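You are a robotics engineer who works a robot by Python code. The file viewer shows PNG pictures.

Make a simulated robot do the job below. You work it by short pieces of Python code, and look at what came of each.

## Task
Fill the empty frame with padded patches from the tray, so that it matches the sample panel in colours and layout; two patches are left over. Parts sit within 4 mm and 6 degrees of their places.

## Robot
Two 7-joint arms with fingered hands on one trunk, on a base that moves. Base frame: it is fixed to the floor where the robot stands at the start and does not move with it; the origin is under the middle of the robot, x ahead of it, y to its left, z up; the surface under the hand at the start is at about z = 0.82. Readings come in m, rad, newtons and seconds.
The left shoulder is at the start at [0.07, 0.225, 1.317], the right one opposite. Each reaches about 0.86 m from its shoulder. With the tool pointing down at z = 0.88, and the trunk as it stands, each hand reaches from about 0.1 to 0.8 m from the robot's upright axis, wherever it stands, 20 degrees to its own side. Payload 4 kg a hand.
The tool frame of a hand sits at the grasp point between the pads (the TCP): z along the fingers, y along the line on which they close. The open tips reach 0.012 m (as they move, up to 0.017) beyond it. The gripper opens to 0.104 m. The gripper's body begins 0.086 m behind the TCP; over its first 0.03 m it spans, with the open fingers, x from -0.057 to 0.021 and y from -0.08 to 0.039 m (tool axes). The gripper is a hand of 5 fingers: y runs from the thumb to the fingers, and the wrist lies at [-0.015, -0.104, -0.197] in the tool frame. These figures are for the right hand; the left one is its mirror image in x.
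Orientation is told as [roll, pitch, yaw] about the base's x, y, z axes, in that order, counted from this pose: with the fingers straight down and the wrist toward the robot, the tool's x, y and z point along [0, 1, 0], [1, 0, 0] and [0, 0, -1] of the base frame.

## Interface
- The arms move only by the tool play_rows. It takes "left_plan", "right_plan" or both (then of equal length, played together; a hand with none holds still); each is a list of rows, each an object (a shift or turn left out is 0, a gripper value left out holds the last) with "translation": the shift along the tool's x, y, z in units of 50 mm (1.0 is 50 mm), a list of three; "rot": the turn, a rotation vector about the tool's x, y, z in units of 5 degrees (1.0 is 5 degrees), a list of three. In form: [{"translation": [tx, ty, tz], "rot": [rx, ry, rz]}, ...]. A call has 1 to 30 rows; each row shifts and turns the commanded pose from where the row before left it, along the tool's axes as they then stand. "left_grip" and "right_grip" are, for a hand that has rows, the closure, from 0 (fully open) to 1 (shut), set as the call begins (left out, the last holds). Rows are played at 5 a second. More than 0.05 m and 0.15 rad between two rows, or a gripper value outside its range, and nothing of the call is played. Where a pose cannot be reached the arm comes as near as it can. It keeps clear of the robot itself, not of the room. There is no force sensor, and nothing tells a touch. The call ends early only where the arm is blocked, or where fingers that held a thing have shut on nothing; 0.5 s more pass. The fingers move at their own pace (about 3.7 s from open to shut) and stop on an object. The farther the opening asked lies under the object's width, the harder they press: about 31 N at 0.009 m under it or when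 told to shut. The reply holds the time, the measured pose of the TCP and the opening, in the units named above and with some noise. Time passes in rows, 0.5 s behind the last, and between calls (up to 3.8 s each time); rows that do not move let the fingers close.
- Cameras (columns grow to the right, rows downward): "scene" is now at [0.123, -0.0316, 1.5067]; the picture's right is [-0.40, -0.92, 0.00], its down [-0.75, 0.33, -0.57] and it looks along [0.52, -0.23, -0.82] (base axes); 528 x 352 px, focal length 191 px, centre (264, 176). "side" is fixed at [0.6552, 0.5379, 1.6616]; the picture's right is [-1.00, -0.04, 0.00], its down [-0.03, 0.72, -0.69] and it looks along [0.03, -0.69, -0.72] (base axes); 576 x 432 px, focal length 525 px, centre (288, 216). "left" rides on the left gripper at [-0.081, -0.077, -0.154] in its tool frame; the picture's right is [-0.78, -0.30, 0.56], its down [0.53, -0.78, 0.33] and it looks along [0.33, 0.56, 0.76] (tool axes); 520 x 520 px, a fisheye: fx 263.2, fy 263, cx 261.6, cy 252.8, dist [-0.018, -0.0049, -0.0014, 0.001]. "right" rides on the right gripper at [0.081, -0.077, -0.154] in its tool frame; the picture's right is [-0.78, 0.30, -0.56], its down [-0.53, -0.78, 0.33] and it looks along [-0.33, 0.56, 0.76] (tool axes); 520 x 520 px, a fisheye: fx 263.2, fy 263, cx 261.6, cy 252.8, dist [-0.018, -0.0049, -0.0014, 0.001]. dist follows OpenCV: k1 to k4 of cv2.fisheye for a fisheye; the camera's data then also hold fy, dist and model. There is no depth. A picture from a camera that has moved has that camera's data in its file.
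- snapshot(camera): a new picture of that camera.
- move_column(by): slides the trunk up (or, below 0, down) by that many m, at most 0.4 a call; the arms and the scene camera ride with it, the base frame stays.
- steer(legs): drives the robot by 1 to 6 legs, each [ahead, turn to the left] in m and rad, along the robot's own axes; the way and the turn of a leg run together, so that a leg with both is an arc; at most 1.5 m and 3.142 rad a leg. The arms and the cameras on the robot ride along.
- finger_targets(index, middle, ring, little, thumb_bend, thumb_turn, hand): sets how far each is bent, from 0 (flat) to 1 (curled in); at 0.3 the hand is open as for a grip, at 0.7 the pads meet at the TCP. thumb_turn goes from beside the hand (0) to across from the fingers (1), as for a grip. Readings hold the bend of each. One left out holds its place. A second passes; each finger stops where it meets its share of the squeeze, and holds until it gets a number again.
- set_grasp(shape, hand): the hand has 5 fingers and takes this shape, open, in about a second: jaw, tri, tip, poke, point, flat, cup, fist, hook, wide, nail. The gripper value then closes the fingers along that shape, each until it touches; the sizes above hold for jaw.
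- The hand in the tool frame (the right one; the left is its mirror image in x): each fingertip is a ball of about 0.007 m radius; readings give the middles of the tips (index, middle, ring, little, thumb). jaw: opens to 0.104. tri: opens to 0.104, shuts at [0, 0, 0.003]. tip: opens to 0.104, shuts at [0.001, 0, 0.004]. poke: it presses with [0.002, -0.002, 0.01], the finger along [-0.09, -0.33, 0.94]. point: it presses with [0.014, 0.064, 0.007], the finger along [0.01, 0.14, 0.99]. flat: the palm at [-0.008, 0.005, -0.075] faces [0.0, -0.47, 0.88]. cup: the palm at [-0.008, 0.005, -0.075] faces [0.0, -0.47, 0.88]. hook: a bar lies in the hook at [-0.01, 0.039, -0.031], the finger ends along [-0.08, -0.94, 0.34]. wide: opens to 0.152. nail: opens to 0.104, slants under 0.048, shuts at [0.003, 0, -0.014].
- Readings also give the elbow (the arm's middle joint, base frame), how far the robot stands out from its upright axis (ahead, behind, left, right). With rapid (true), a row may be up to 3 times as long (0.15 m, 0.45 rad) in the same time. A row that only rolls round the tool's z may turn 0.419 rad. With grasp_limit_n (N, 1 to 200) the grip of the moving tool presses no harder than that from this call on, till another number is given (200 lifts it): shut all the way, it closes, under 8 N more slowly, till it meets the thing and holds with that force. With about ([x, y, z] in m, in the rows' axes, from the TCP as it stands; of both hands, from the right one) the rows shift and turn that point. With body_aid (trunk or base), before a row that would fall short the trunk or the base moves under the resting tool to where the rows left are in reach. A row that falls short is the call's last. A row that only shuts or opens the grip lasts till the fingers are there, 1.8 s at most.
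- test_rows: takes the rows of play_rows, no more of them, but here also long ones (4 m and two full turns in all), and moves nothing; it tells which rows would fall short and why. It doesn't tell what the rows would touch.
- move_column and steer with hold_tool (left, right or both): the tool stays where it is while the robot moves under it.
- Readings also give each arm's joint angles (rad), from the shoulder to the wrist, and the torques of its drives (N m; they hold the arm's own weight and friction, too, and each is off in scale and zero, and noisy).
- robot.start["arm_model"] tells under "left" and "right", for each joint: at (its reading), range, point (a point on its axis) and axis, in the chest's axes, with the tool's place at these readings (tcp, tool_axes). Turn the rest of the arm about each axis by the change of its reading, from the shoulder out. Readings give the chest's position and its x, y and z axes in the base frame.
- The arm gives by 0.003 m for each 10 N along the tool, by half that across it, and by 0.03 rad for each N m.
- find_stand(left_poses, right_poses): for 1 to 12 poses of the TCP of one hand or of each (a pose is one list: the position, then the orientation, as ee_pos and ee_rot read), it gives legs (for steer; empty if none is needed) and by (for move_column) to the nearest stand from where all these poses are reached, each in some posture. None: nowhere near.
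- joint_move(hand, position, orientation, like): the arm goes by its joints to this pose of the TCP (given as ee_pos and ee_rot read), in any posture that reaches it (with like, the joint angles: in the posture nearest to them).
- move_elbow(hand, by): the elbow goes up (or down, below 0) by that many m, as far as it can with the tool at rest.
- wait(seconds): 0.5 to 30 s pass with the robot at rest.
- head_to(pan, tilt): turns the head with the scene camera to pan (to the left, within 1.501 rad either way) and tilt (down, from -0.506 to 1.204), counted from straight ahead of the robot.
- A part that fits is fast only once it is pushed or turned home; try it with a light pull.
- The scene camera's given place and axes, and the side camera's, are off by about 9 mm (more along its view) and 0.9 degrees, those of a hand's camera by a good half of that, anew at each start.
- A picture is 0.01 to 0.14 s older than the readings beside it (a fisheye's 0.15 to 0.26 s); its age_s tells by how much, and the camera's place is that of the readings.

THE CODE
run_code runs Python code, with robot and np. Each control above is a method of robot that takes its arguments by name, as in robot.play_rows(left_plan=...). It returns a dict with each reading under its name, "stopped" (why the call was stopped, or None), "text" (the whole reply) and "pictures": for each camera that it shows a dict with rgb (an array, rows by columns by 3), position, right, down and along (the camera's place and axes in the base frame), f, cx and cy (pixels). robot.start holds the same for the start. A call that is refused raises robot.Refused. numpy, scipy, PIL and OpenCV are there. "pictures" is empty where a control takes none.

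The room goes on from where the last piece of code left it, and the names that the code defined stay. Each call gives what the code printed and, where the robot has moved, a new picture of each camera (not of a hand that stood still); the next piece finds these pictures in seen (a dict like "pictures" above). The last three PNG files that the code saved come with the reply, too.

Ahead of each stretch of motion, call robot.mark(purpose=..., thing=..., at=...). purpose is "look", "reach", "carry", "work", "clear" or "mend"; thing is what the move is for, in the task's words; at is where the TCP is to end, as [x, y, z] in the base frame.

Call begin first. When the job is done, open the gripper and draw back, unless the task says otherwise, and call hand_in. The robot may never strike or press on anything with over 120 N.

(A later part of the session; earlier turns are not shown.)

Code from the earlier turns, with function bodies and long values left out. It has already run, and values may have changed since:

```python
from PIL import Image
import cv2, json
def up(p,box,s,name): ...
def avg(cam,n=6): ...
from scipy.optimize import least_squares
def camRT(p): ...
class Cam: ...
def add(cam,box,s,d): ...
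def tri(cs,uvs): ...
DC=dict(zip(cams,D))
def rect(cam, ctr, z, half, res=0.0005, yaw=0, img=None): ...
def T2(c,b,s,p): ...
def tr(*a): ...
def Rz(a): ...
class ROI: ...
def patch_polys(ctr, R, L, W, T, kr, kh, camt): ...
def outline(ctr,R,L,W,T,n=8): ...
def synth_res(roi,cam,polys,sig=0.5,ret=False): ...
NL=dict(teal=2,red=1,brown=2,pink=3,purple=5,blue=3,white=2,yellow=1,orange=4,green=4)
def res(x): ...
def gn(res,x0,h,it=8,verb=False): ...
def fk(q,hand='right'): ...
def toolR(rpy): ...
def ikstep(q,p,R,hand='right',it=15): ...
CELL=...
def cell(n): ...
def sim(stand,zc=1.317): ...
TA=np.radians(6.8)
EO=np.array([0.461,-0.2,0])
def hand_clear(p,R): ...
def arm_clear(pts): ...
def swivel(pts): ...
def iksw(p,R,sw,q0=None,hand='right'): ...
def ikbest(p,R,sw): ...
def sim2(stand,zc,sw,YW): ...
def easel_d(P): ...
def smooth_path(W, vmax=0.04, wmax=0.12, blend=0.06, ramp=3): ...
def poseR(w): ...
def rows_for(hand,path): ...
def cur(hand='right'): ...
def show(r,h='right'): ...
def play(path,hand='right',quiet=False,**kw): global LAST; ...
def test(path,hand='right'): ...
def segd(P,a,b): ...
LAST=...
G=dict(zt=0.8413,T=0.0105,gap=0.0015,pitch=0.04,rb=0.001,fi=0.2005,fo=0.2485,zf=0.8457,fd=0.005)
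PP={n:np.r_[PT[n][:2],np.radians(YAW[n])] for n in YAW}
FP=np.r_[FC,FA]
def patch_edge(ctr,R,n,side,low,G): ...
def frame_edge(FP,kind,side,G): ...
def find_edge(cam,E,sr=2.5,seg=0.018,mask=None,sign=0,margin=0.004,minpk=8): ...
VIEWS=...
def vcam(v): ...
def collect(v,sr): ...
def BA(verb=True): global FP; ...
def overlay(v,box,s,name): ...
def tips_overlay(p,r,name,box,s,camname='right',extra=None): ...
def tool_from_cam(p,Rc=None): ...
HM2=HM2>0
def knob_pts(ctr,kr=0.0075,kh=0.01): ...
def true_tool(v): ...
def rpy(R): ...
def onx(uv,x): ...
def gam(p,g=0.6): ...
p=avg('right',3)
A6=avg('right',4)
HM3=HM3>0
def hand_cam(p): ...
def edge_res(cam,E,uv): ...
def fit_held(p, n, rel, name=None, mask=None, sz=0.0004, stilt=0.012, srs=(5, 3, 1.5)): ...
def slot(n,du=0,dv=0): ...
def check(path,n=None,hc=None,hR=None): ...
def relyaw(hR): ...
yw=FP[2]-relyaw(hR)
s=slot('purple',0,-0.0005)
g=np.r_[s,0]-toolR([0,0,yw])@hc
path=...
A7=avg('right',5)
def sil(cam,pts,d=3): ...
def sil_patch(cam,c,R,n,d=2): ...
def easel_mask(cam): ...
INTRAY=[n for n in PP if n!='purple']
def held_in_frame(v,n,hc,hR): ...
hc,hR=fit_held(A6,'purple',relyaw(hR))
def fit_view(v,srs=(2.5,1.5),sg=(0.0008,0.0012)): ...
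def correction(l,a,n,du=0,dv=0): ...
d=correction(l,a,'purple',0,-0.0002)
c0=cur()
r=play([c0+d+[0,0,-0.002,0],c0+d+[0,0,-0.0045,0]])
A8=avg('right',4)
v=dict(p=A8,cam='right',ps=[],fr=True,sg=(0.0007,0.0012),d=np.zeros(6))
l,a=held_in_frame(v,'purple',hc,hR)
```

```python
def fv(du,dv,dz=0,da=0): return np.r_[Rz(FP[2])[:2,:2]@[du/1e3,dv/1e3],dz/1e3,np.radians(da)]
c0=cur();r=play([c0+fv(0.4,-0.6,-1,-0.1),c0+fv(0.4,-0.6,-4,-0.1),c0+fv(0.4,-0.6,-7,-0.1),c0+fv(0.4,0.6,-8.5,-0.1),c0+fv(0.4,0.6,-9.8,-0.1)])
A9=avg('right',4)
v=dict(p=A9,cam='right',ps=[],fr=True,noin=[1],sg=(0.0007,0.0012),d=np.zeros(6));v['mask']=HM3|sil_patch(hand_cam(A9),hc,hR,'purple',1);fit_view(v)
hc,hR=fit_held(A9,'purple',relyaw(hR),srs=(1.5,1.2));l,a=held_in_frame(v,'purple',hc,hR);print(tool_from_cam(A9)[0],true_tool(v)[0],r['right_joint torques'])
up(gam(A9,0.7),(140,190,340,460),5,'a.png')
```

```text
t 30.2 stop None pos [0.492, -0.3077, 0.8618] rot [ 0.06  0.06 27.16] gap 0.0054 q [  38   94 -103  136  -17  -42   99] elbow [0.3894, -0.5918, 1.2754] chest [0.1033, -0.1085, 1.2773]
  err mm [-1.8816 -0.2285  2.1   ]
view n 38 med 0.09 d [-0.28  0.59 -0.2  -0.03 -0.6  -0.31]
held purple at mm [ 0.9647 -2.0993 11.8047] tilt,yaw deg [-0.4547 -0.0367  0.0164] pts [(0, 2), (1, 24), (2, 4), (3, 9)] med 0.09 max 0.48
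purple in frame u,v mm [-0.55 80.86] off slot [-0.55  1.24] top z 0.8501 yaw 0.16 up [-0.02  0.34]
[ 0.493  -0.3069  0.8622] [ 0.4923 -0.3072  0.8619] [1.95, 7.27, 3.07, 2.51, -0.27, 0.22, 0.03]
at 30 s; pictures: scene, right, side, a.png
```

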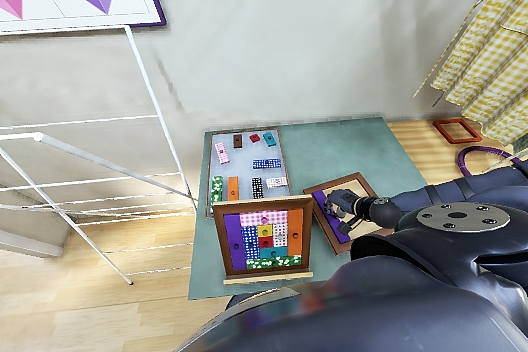

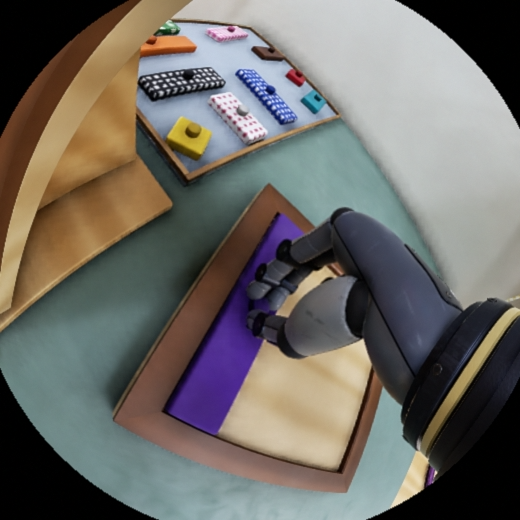

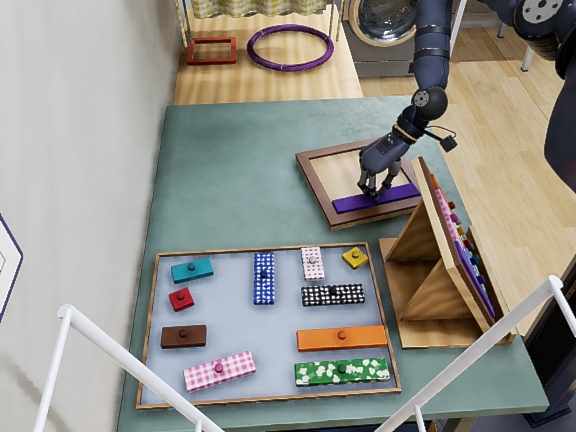

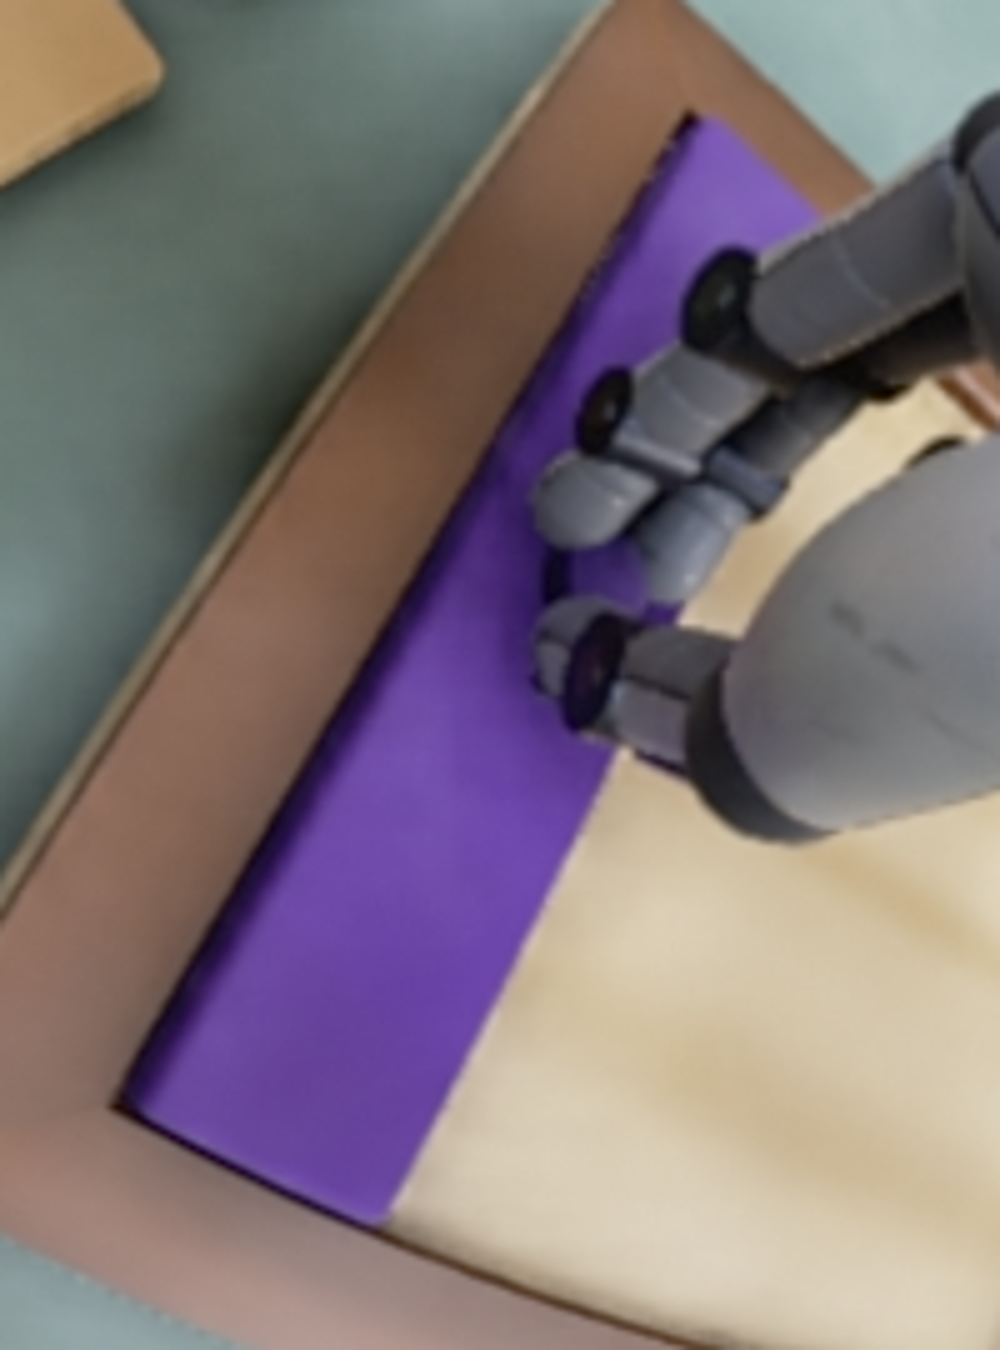

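```python
PLACED={'purple':(l.copy(),a)};ZS=0.8495
KG=np.array([0.0,0.0,0.0126])
def pick_xy(n,yaw): return (np.r_[PP[n][:2],G['zt']]-toolR([0,0,yaw])@KG)[:2]
def simarm(path):
    Rb=np.array(LAST['chest axes']).T;tb=np.array(LAST['chest position']);q=np.array(LAST['right_joint angles']);m=[]
    for w in path:
        q,e=ikstep(q,Rb.T@(w[:3]-tb),Rb.T@poseR(w));pts=fk(q)[2];m.append(arm_clear(pts@Rb.T+tb))
    print('arm-easel %.3f'%min(m),'end q',np.degrees(q).round(),'swivel',np.degrees(swivel(pts)).round(),'e',round(e,4))
def leave(): c=cur();return [c+[0,0,0.0012,0],c+[0,0,0.002,0],c+[0,0,0.003,0]]
yg=np.radians(107);g=pick_xy('green',yg);lv=leave();c=lv[-1]
path=np.r_[lv,smooth_path([c,[c[0],c[1],0.905,c[3]],[0.66,-0.28,0.915,np.radians(58)],[0.655,0.0,0.915,np.radians(98)],[g[0],g[1],0.905,yg],[g[0],g[1],0.872,yg]],vmax=0.04,blend=0.1)]
check(path);simarm(path);test(path);print(np.degrees(swivel(fk(LAST['right_joint angles'])[2])))
```

```text
rows 22 hand-easel 0.023 at row 0
arm-easel 0.046 end q [ 54.  22. -72.  80.  79. -55. -38.] swivel 67.0 e 0.0001
every row is in reach
right fingertips at the last pose, as now bent (base frame): [[0.57, 0.115, 0.868], [0.586, 0.12, 0.868], [0.605, 0.113, 0.937], [0.616, 0.116, 0.942], [0.583, 0.098, 0.869]]
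135.24572342464344
at 30 s; pictures: scene, side
```

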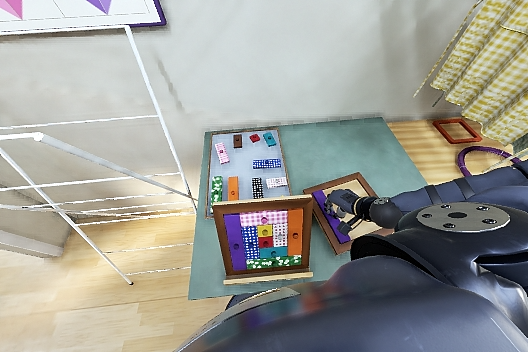

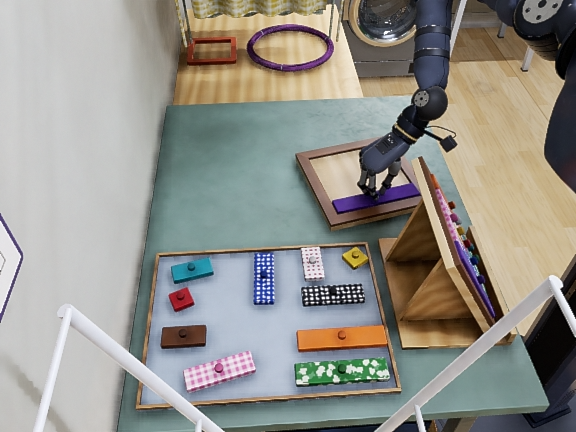

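```python
def release(n,h=0.03):
    lv=leave();c=lv[-1];path=np.r_[lv,[c+[0,0,0.006,0],c+[0,0,0.018,0],c+[0,0,h,0]]]
    robot.mark(purpose='clear',thing=n+' patch',at=path[-1][:3].tolist());r=play(path,right_grip=0.72);REL[n]=avg('right',4);return r
REL={}
release('purple')
c=cur();path=smooth_path([c,[0.66,-0.28,0.915,np.radians(58)],[0.655,0.0,0.915,np.radians(98)],[g[0],g[1],0.905,yg],[g[0],g[1],0.872,yg]],vmax=0.04,blend=0.1);check(path)
robot.mark(purpose='reach',thing='green patch',at=[g[0],g[1],0.852])
r=play(path);print(r['right_joint torques'])
pts=fk(r['right_joint angles'])[2];print(np.degrees(swivel(pts)),arm_clear(pts@np.array(r['chest axes'])+r['chest position']))
up(gam(REL['purple'],0.8),(100,180,380,490),4,'a.png')
```

```text
t 31.9 stop None pos [0.493, -0.3069, 0.893] rot [ 0.06  0.06 27.16] gap 0.0284 q [  44   99 -104  141  -10  -41   93] elbow [0.3685, -0.5993, 1.2965] chest [0.1038, -0.1084, 1.2769]
  err mm [-0.8816  0.5715  0.3   ]
rows 18 hand-easel 0.030 at row 1
t 35.8 stop None pos [0.5795, 0.1107, 0.8711] rot [  0.4    0.23 106.74] gap 0.0284 q [ 58  23 -79  79  84 -51 -37] elbow [0.5489, -0.2823, 1.1175] chest [0.1047, -0.1092, 1.2793]
  err mm [ 0.2564  0.3792 -0.9   ]
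[15.04, -0.91, 7.48, 3.31, 0.38, 0.8, -0.05]
73.36466566790011 0.06113095361592192
at 36 s; pictures: scene, right, side, a.png
```

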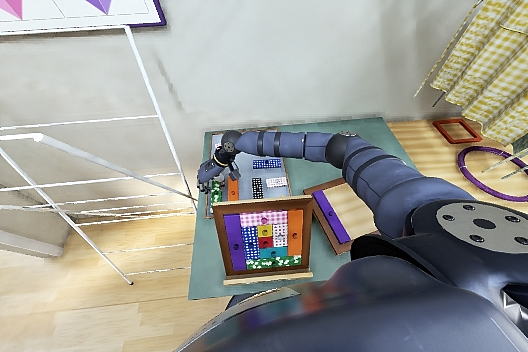

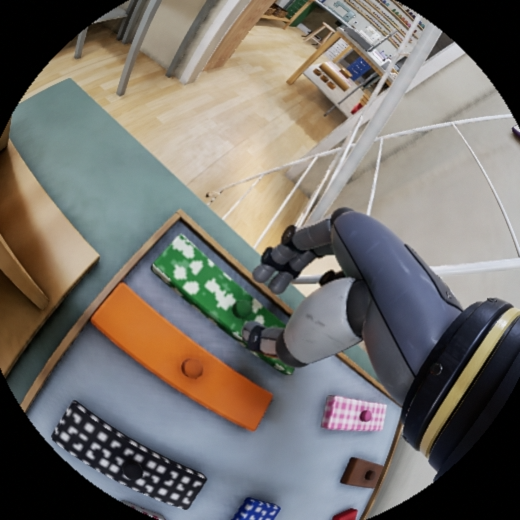

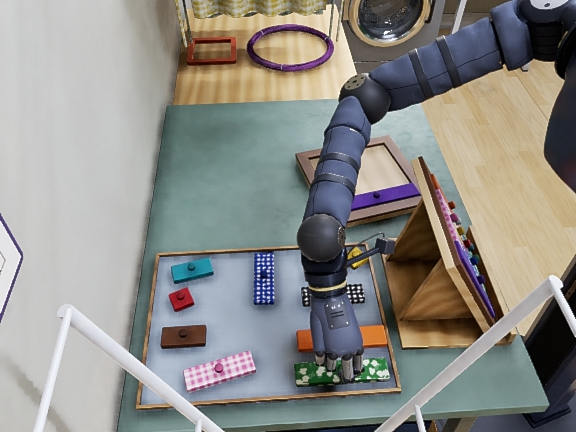

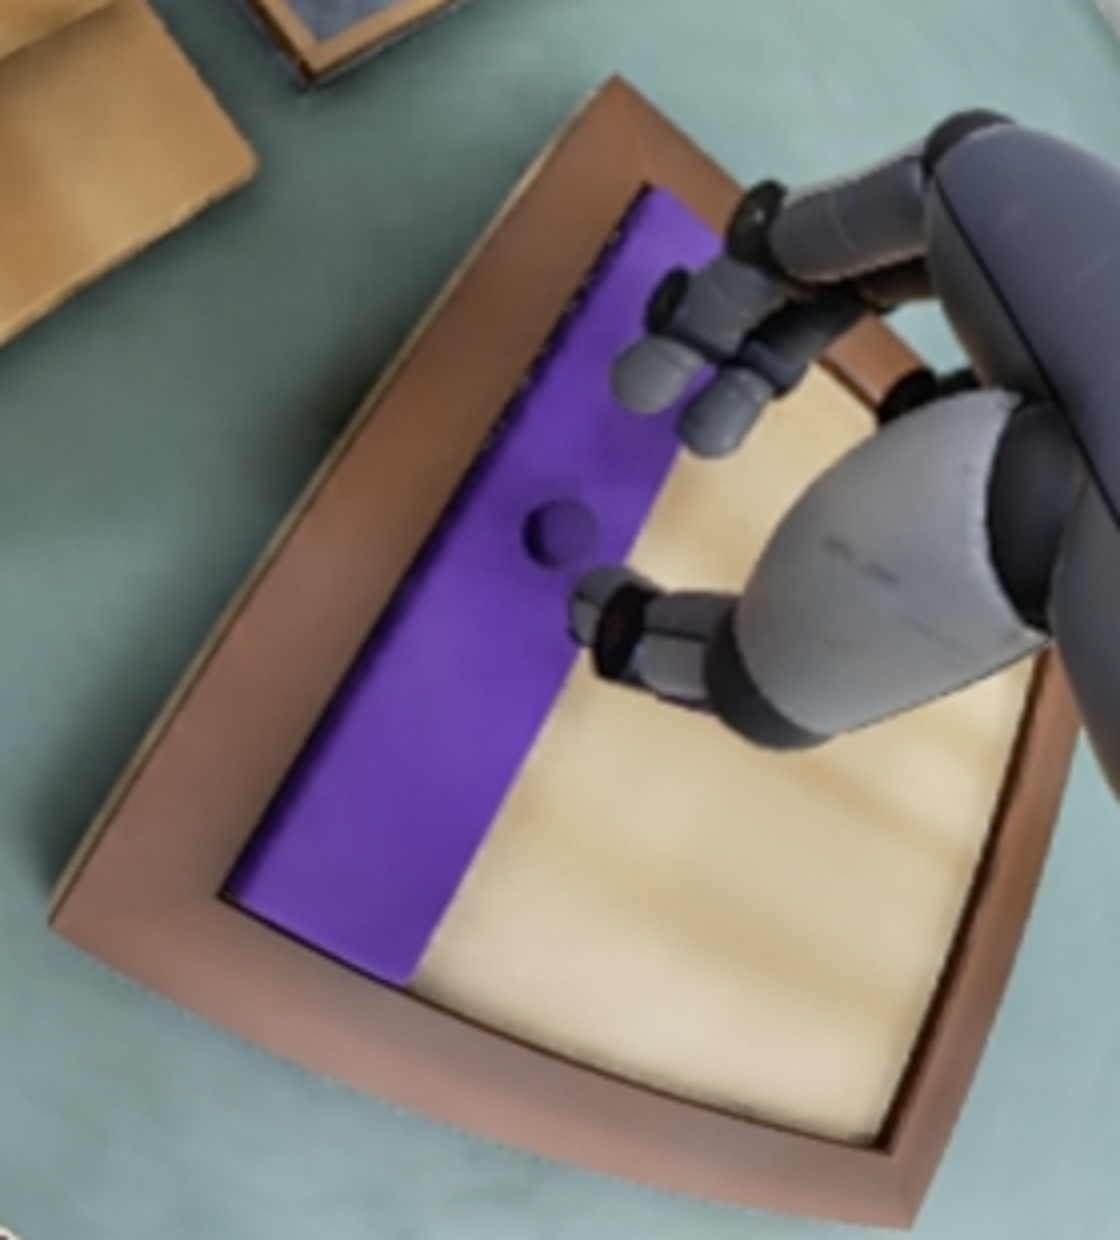

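```python
def wpose(n):
    l,a=PLACED[n];return np.r_[FP[:2]+Rz(FP[2])[:2,:2]@l[:2],ZS],Rz(FP[2]+np.radians(CELL[n][2])+a)
def edge_offsets(v,n,sides=range(4),sr=2.0,seg=0.02):
    # where the far-facing top edges of a placed patch lie, in frame coordinates (mm)
    cam=vcam(v);c,R=wpose(n)
    for s in sides:
        E=patch_edge(c,R,n,s,False,G)
        if E[3]@(cam.t-E[0])>0: continue
        uv=find_edge(cam,E,sr,seg=seg,mask=v['hm'])
        if not len(uv): continue
        P=cam.onz(uv,ZS);off=edge_res(cam,E,uv)/cam.fx*np.linalg.norm(P-cam.t,axis=1);ry=cam.ray(uv);off=off*np.hypot(ry[:,2],ry@E[3])/abs(ry[:,2])
        Q=E[0]+E[3]*G['rb']+((P-E[0])@E[1])[:,None]*E[1]+off[:,None]*E[3];q=(Q[:,:2]-FP[:2])@Rz(FP[2])[:2,:2]*1e3
        print(' ',n,'side',s,q.round(1).tolist())
def frame_view(p,hm,held=None,noin=()):
    v=dict(p=p,cam='right',ps=[],fr=True,noin=list(noin),sg=(0.0007,0.0012),d=np.zeros(6));m=hm.copy()
    if held: m|=sil_patch(hand_cam(p),*held,1)
    v['hm']=m.copy()
    for n in PLACED: m|=sil_patch(vcam(v),*wpose(n),n,2)
    v['mask']=m;fit_view(v,srs=(3,1.5));return v
v=frame_view(REL['purple'],HM2,noin=[1]);edge_offsets(v,'purple')
def tray_view(n):
    p=avg('right',4);v=dict(p=p,cam='right',ps=list(INTRAY),fr=False,mask=HM2,sg=(0.0007,0.0012),d=np.zeros(6));fit_view(v,srs=(3,1.5))
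    tp,tR=true_tool(v);print('knob in tool',tR.T@(np.r_[PP[n][:2],G['zt']]-tp)*1e3,'tool yaw',np.degrees(rpy(tR)))
    cam=vcam(v);box=(140,215,330,405);s=5;im=np.array(Image.fromarray(gam(p,0.75)).crop(box).resize((950,950),Image.BICUBIC))
    c=np.r_[PP[n][:2],G['zt']]
    for u in (cam.proj(np.r_[knob_pts(c,0.0073,0.0088),outline(c,Rz(PP[n][2]),NL[n]*G['pitch']-G['gap']-.002,G['pitch']-G['gap']-.002,G['T'],15)])-box[:2])*s: cv2.circle(im,tuple(u.round().astype(int).tolist()),1,(255,0,0),-1)
    Image.fromarray(im).save('a.png');return v
v=tray_view('green')
```

```text
view n 40 med 0.06 d [-1.05 -0.9   0.75  1.63 -0.67  0.86]
  purple side 2 [[-99.7, 89.2], [-99.8, 73.8]]
  purple side 3 [[-86.2, 60.3], [-67.3, 60.4], [-48.4, 60.3]]
view n 51 med 0.21 d [ 2.73 -0.53 -4.02 -0.39  1.47 -1.52]
knob in tool [ 0.2734  0.3287 37.2301] tool yaw [  0.2202   0.0804 106.79  ]
at 36 s; pictures: a.png
```

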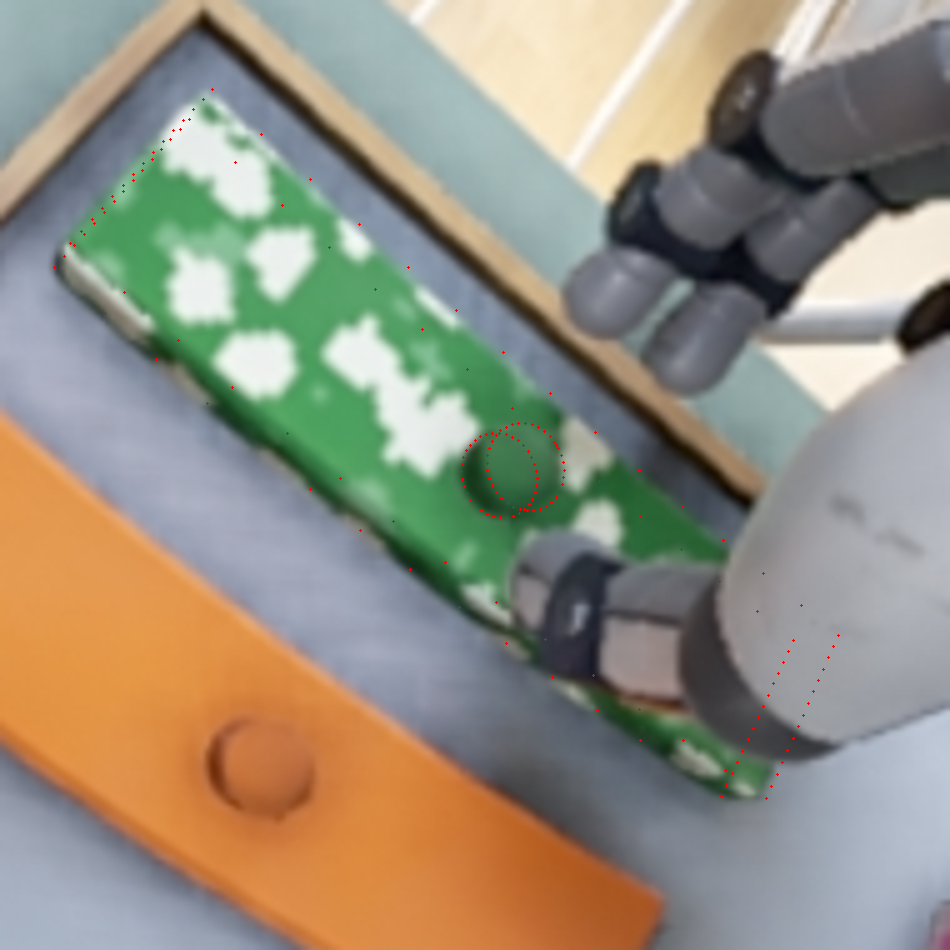

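```python
vg=v
overlay(v,(30,220,410,520),3,'a.png')
cam=vcam(v)
for n,s,k,uv in v['obs']: print(n,s,k,edge_res(cam,patch_edge(np.r_[PP[n][:2],G['zt']],Rz(PP[n][2]),n,s,k,G),uv).round(2))
v2=dict(v);fit_view(v2,srs=(2,1.5),sg=(0.01,0.01));print(true_tool(v2)[0],np.degrees(rpy(true_tool(v2)[1])),tool_from_cam(v['p'])[0])
ps=avg('side',6);tips_overlay(ps,r,'b.png',(295,320,385,395),12,'side')
```

```text
brown 0 False [0.1  0.05]
brown 1 False [0.01 0.05 0.   0.05]
brown 2 True [0.21 0.23]
brown 3 False [-0.13 -0.12 -0.03 -0.21]
pink 0 False [-0.12 -0.11]
pink 1 False [-0.4  -0.37 -0.59 -0.42 -0.49 -0.47]
pink 3 False [-0.04 -0.05 -0.    0.37 -0.37 -0.  ]
orange 1 False [-0.09 -0.18 -0.26  0.07  0.02  0.01 -0.09 -0.  ]
orange 2 False [0.05 0.07]
orange 3 True [-0.56 -0.51 -0.51 -0.53 -0.54 -0.38 -0.4  -0.3 ]
green 1 False [-0.57 -0.6  -0.81 -0.93 -0.43]
green 2 False [ 0.1  -0.22]
view n 58 med 0.13 d [ 5.8  -0.37 -5.75  1.49 -7.16  1.06]
[0.5802 0.1099 0.8787] [  0.7189   0.211  106.9027] [0.5787 0.1109 0.8717]
at 36 s; pictures: a.png, b.png
```

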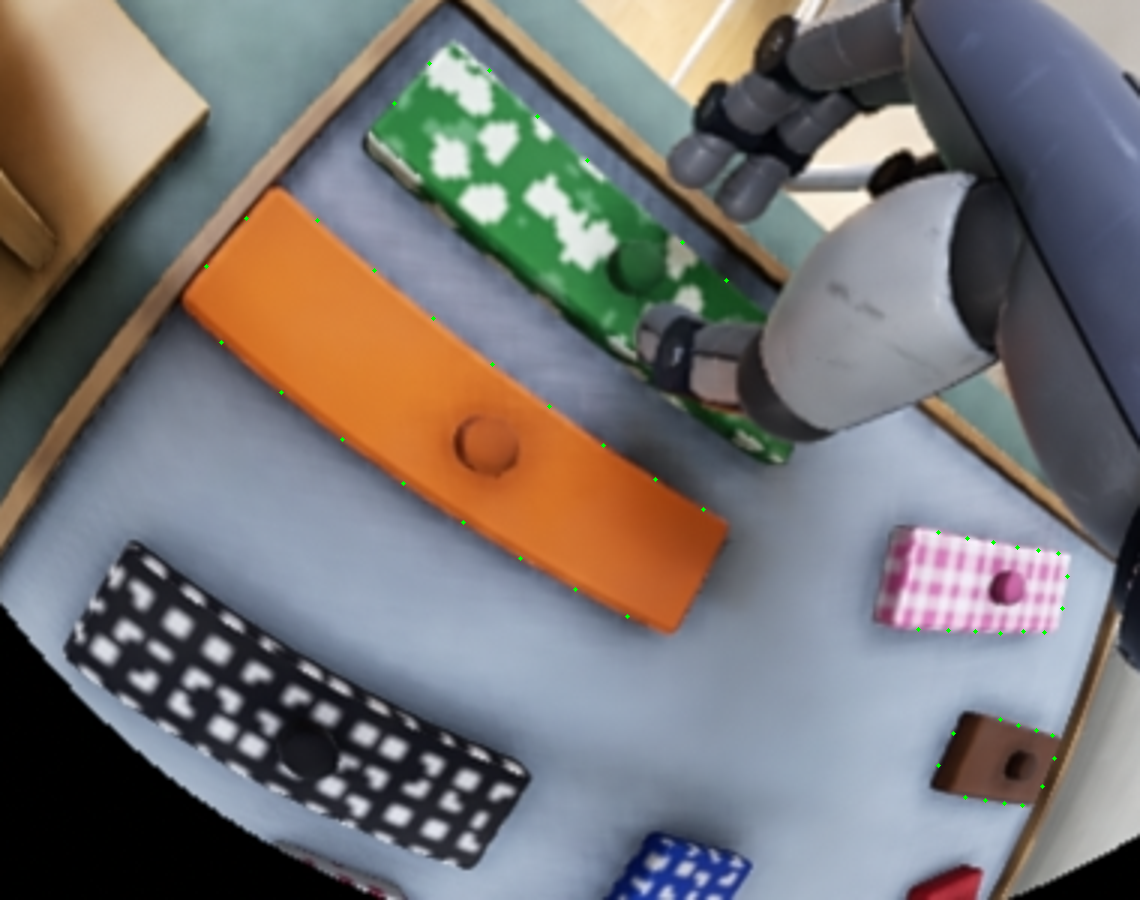

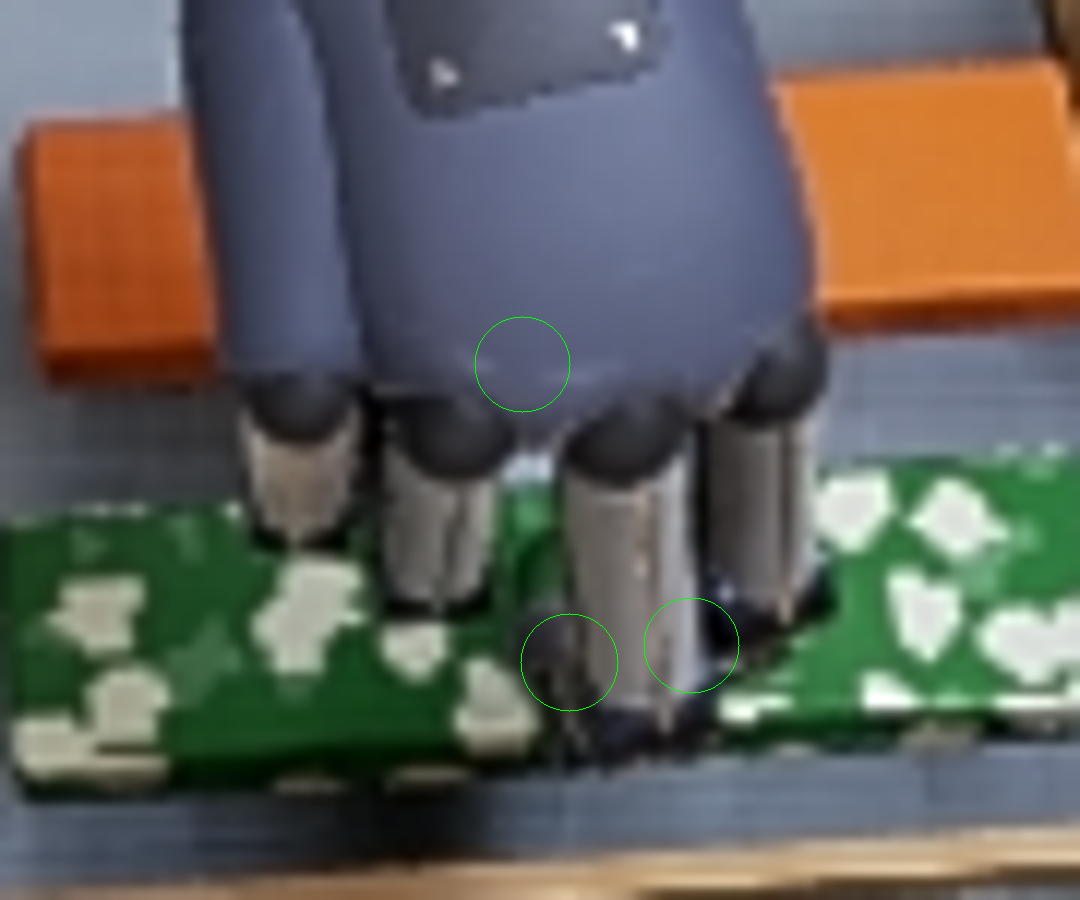

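```python
v3=dict(vg,d=np.zeros(6));collect(v3,7);cam=vcam(v3)
for n,s,k,uv in v3['obs']: print(n,s,k,edge_res(cam,patch_edge(np.r_[PP[n][:2],G['zt']],Rz(PP[n][2]),n,s,k,G),uv).round(2))
def draw_model(cam,p,box,s,items,g=0.8):
    im=np.array(Image.fromarray(gam(p,g)).crop(box).resize(((box[2]-box[0])*s,(box[3]-box[1])*s),Image.BICUBIC))
    for n,c,R in items:
        a=np.arange(24)*np.pi/12;k=np.c_[0.0073*np.cos(a),0.0073*np.sin(a),0*a+0.009]@R.T+c
        for u in (cam.proj(np.r_[k,outline(c-R[:,2]*0.001,R,NL[n]*G['pitch']-G['gap']-.0006,G['pitch']-G['gap']-.0006,0,25)])-box[:2])*s: cv2.circle(im,tuple(u.round().astype(int).tolist()),1,(255,0,0),-1)
    return im
it=[(n,np.r_[PP[n][:2],G['zt']],Rz(PP[n][2])) for n in INTRAY]
Image.fromarray(draw_model(cam,vg['p'],(30,220,410,520),4,it)).save('a.png')
Image.fromarray(draw_model(vcam(vg),vg['p'],(30,220,410,520),4,it)).save('b.png')
```

```text
brown 0 False [0.05 0.18]
brown 1 False [-0.17  0.07  0.02  0.05]
brown 2 True [3.89 3.91]
brown 3 False [-0.92 -0.85 -0.82 -0.99]
pink 0 False [-3.62 -3.59]
pink 1 False [-0.28 -0.15 -0.32 -0.21 -0.19 -0.29]
pink 3 False [-1.15 -1.57 -0.82 -0.99 -1.   -1.91]
orange 0 False [-5.15 -5.36]
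orange 1 False [-0.57 -0.66 -0.73 -0.44 -0.47 -0.39 -0.42 -0.39]
orange 2 False [2.75 0.89]
orange 3 True [-1.4  -1.4  -1.38 -1.27 -1.28 -1.09 -1.11 -1.  ]
green 1 False [ 5.08 -2.61  5.18  5.2   5.16  5.1 ]
green 2 False [1.05 0.75]
black 0 False [-5.82 -5.97]
at 36 s; pictures: a.png, b.png
```

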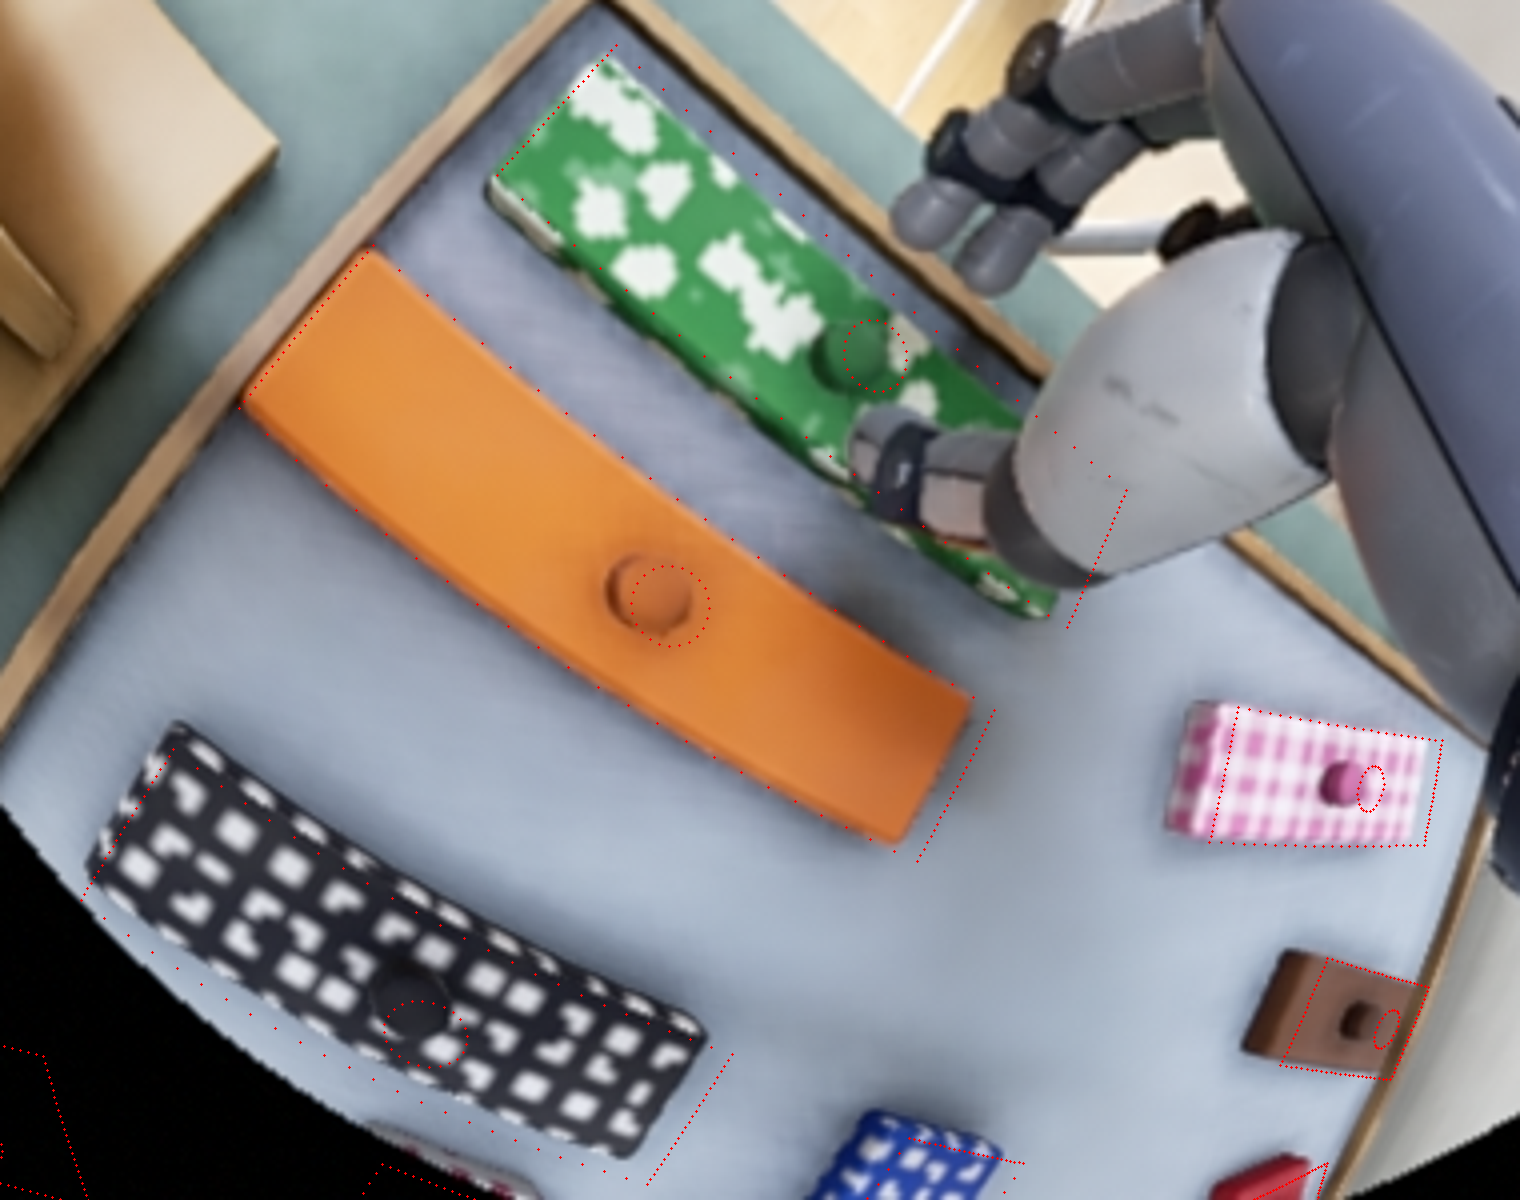

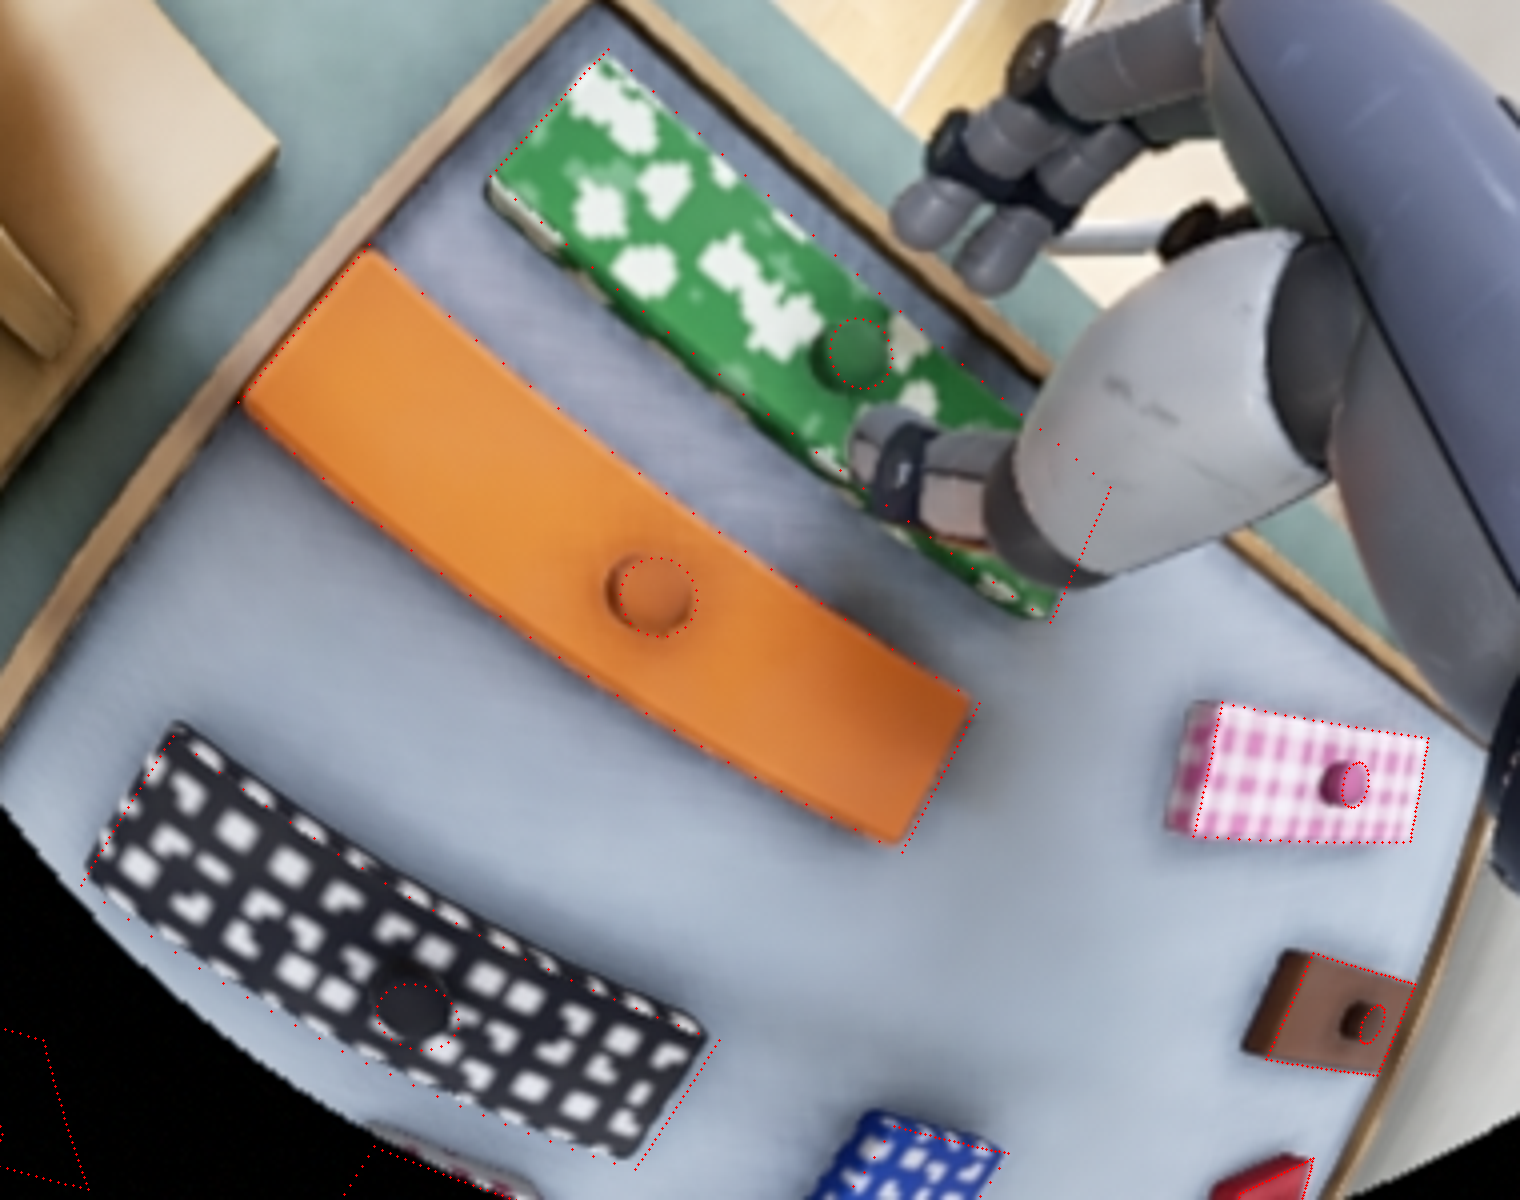

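```python
p1=avg('right',2);print(p1['age_s'],abs(p1['rgbf']-vg['p']['rgbf'])[280:430,90:280].mean())
r=robot.wait(seconds=0.5);show(r);LAST=r
p2=avg('right',4);print(p2['age_s'],abs(p2['rgbf']-vg['p']['rgbf'])[280:430,90:280].mean())
v=tray_view('green')
```

```text
0.251 0.752693
t 36.3 stop None pos [0.5794, 0.1109, 0.8713] rot [  0.29   0.23 106.74] gap 0.0284 q [ 58  23 -79  80  83 -51 -36] elbow [0.5489, -0.2823, 1.1175] chest [0.1047, -0.109, 1.2793]
0.226 11.870287
view n 56 med 0.16 d [ 0.45  1.9   0.13  0.94 -1.36 -0.43]
knob in tool [ 0.5559  0.3646 31.9623] tool yaw [  0.337    0.0475 106.8276]
at 36 s; pictures: scene, side, a.png
```

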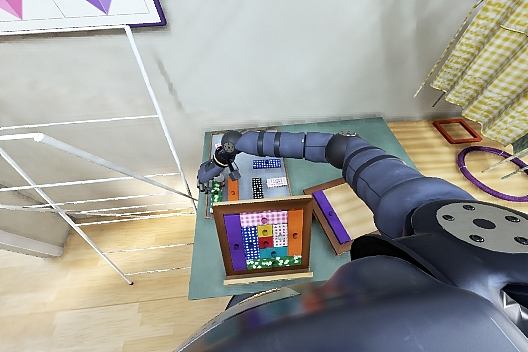

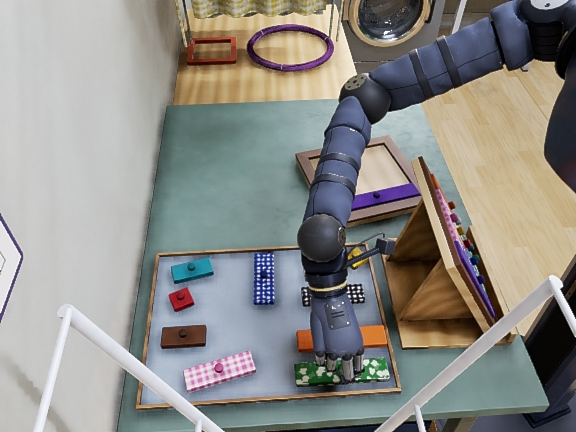

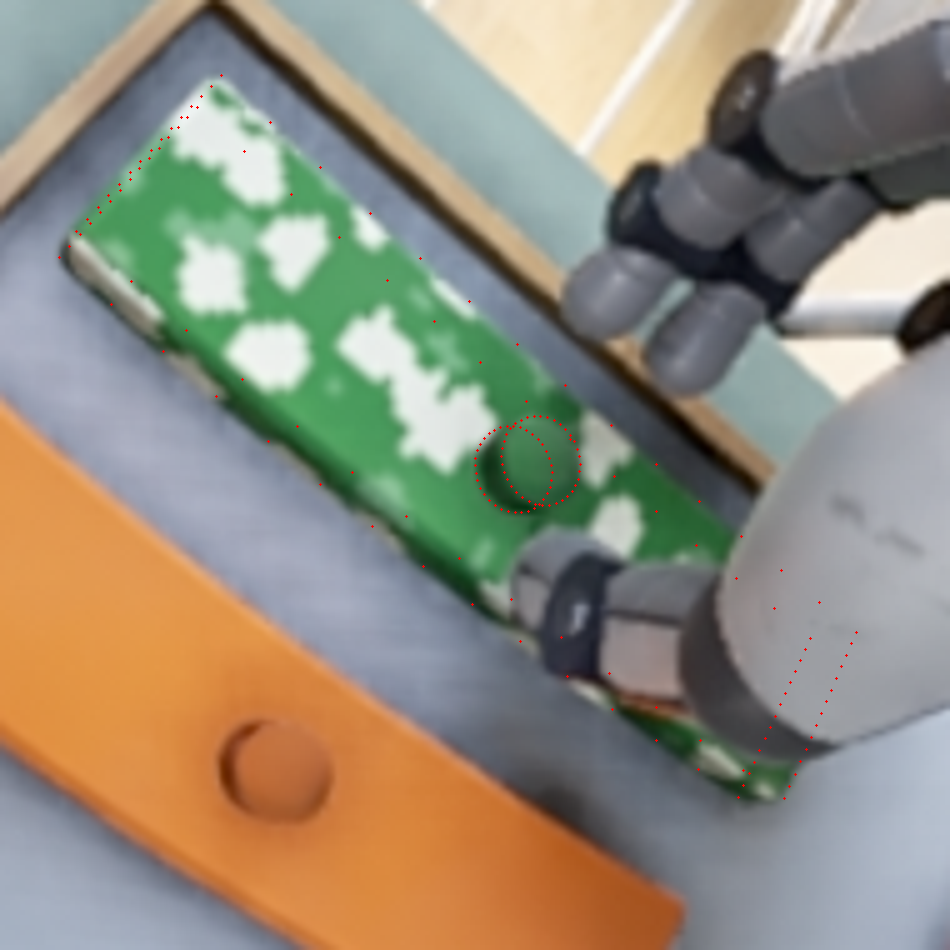

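```python
VIEWS.append(v)
def hold(path,k=1): return np.r_[path,[path[-1]]*k]
def close(n):
    r=play([cur()]*5,right_grip=1.0,grasp_limit_n=10);print(r['right_fingertips'],r['right_joint torques']);return r
r=play(smooth_path([cur(),cur()+[0,0,-0.0203,0]],vmax=0.015));print(r['right_joint torques'])
r=close('green')
s=slot('green');robot.mark(purpose='carry',thing='green patch',at=[s[0],s[1],0.862])
r=play(hold(smooth_path([cur(),cur()+[0,0,0.04,0]],vmax=0.02)))
pg=avg('right',4);hc,hR=fit_held(pg,'green',PP['green'][2]-np.radians(106.8),'a.png',srs=(2.5,1.5));INTRAY.remove('green')
```

```text
t 37.4 stop None pos [0.5798, 0.1113, 0.8523] rot [  0.4    0.11 106.74] gap 0.0284 q [ 57  22 -79  77  83 -50 -39] elbow [0.5434, -0.2813, 1.1101] chest [0.1046, -0.1088, 1.2793]
  err mm [0.5564 0.9792 0.6   ]
[15.24, -0.92, 7.2, 3.26, 0.38, 0.78, 0.0]
t 39.8 stop None pos [0.58, 0.1113, 0.8525] rot [  0.29   0.11 106.63] gap 0.0121 q [ 57  22 -79  77  83 -50 -39] elbow [0.5456, -0.2777, 1.1093] chest [0.1046, -0.1088, 1.2793]
  err mm [0.7564 0.9792 0.8   ]
[[0.0081, 0.0112, 0.0033], [-0.0093, 0.0097, 0.0025], [-0.025, -0.0062, -0.0643], [-0.0371, -0.0061, -0.0697], [0.0014, -0.011, 0.002]] [15.43, -0.61, 7.27, 3.31, 0.49, 0.66, 0.02]
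t 41.1 stop None pos [0.5787, 0.1097, 0.8924] rot [  0.29   0.11 106.74] gap 0.012 q [ 60  24 -78  82  83 -53 -34] elbow [0.5494, -0.2825, 1.1268] chest [0.1046, -0.1087, 1.2793]
  err mm [-0.5436 -0.6208  0.7   ]
held green at mm [ 0.8206  0.2489 12.5494] tilt,yaw deg [-0.2298 -0.4739  2.1113] pts [(0, 1), (1, 7), (2, 4), (3, 17)] med 0.19 max 1.04
at 41 s; pictures: scene, right, side, a.png
```

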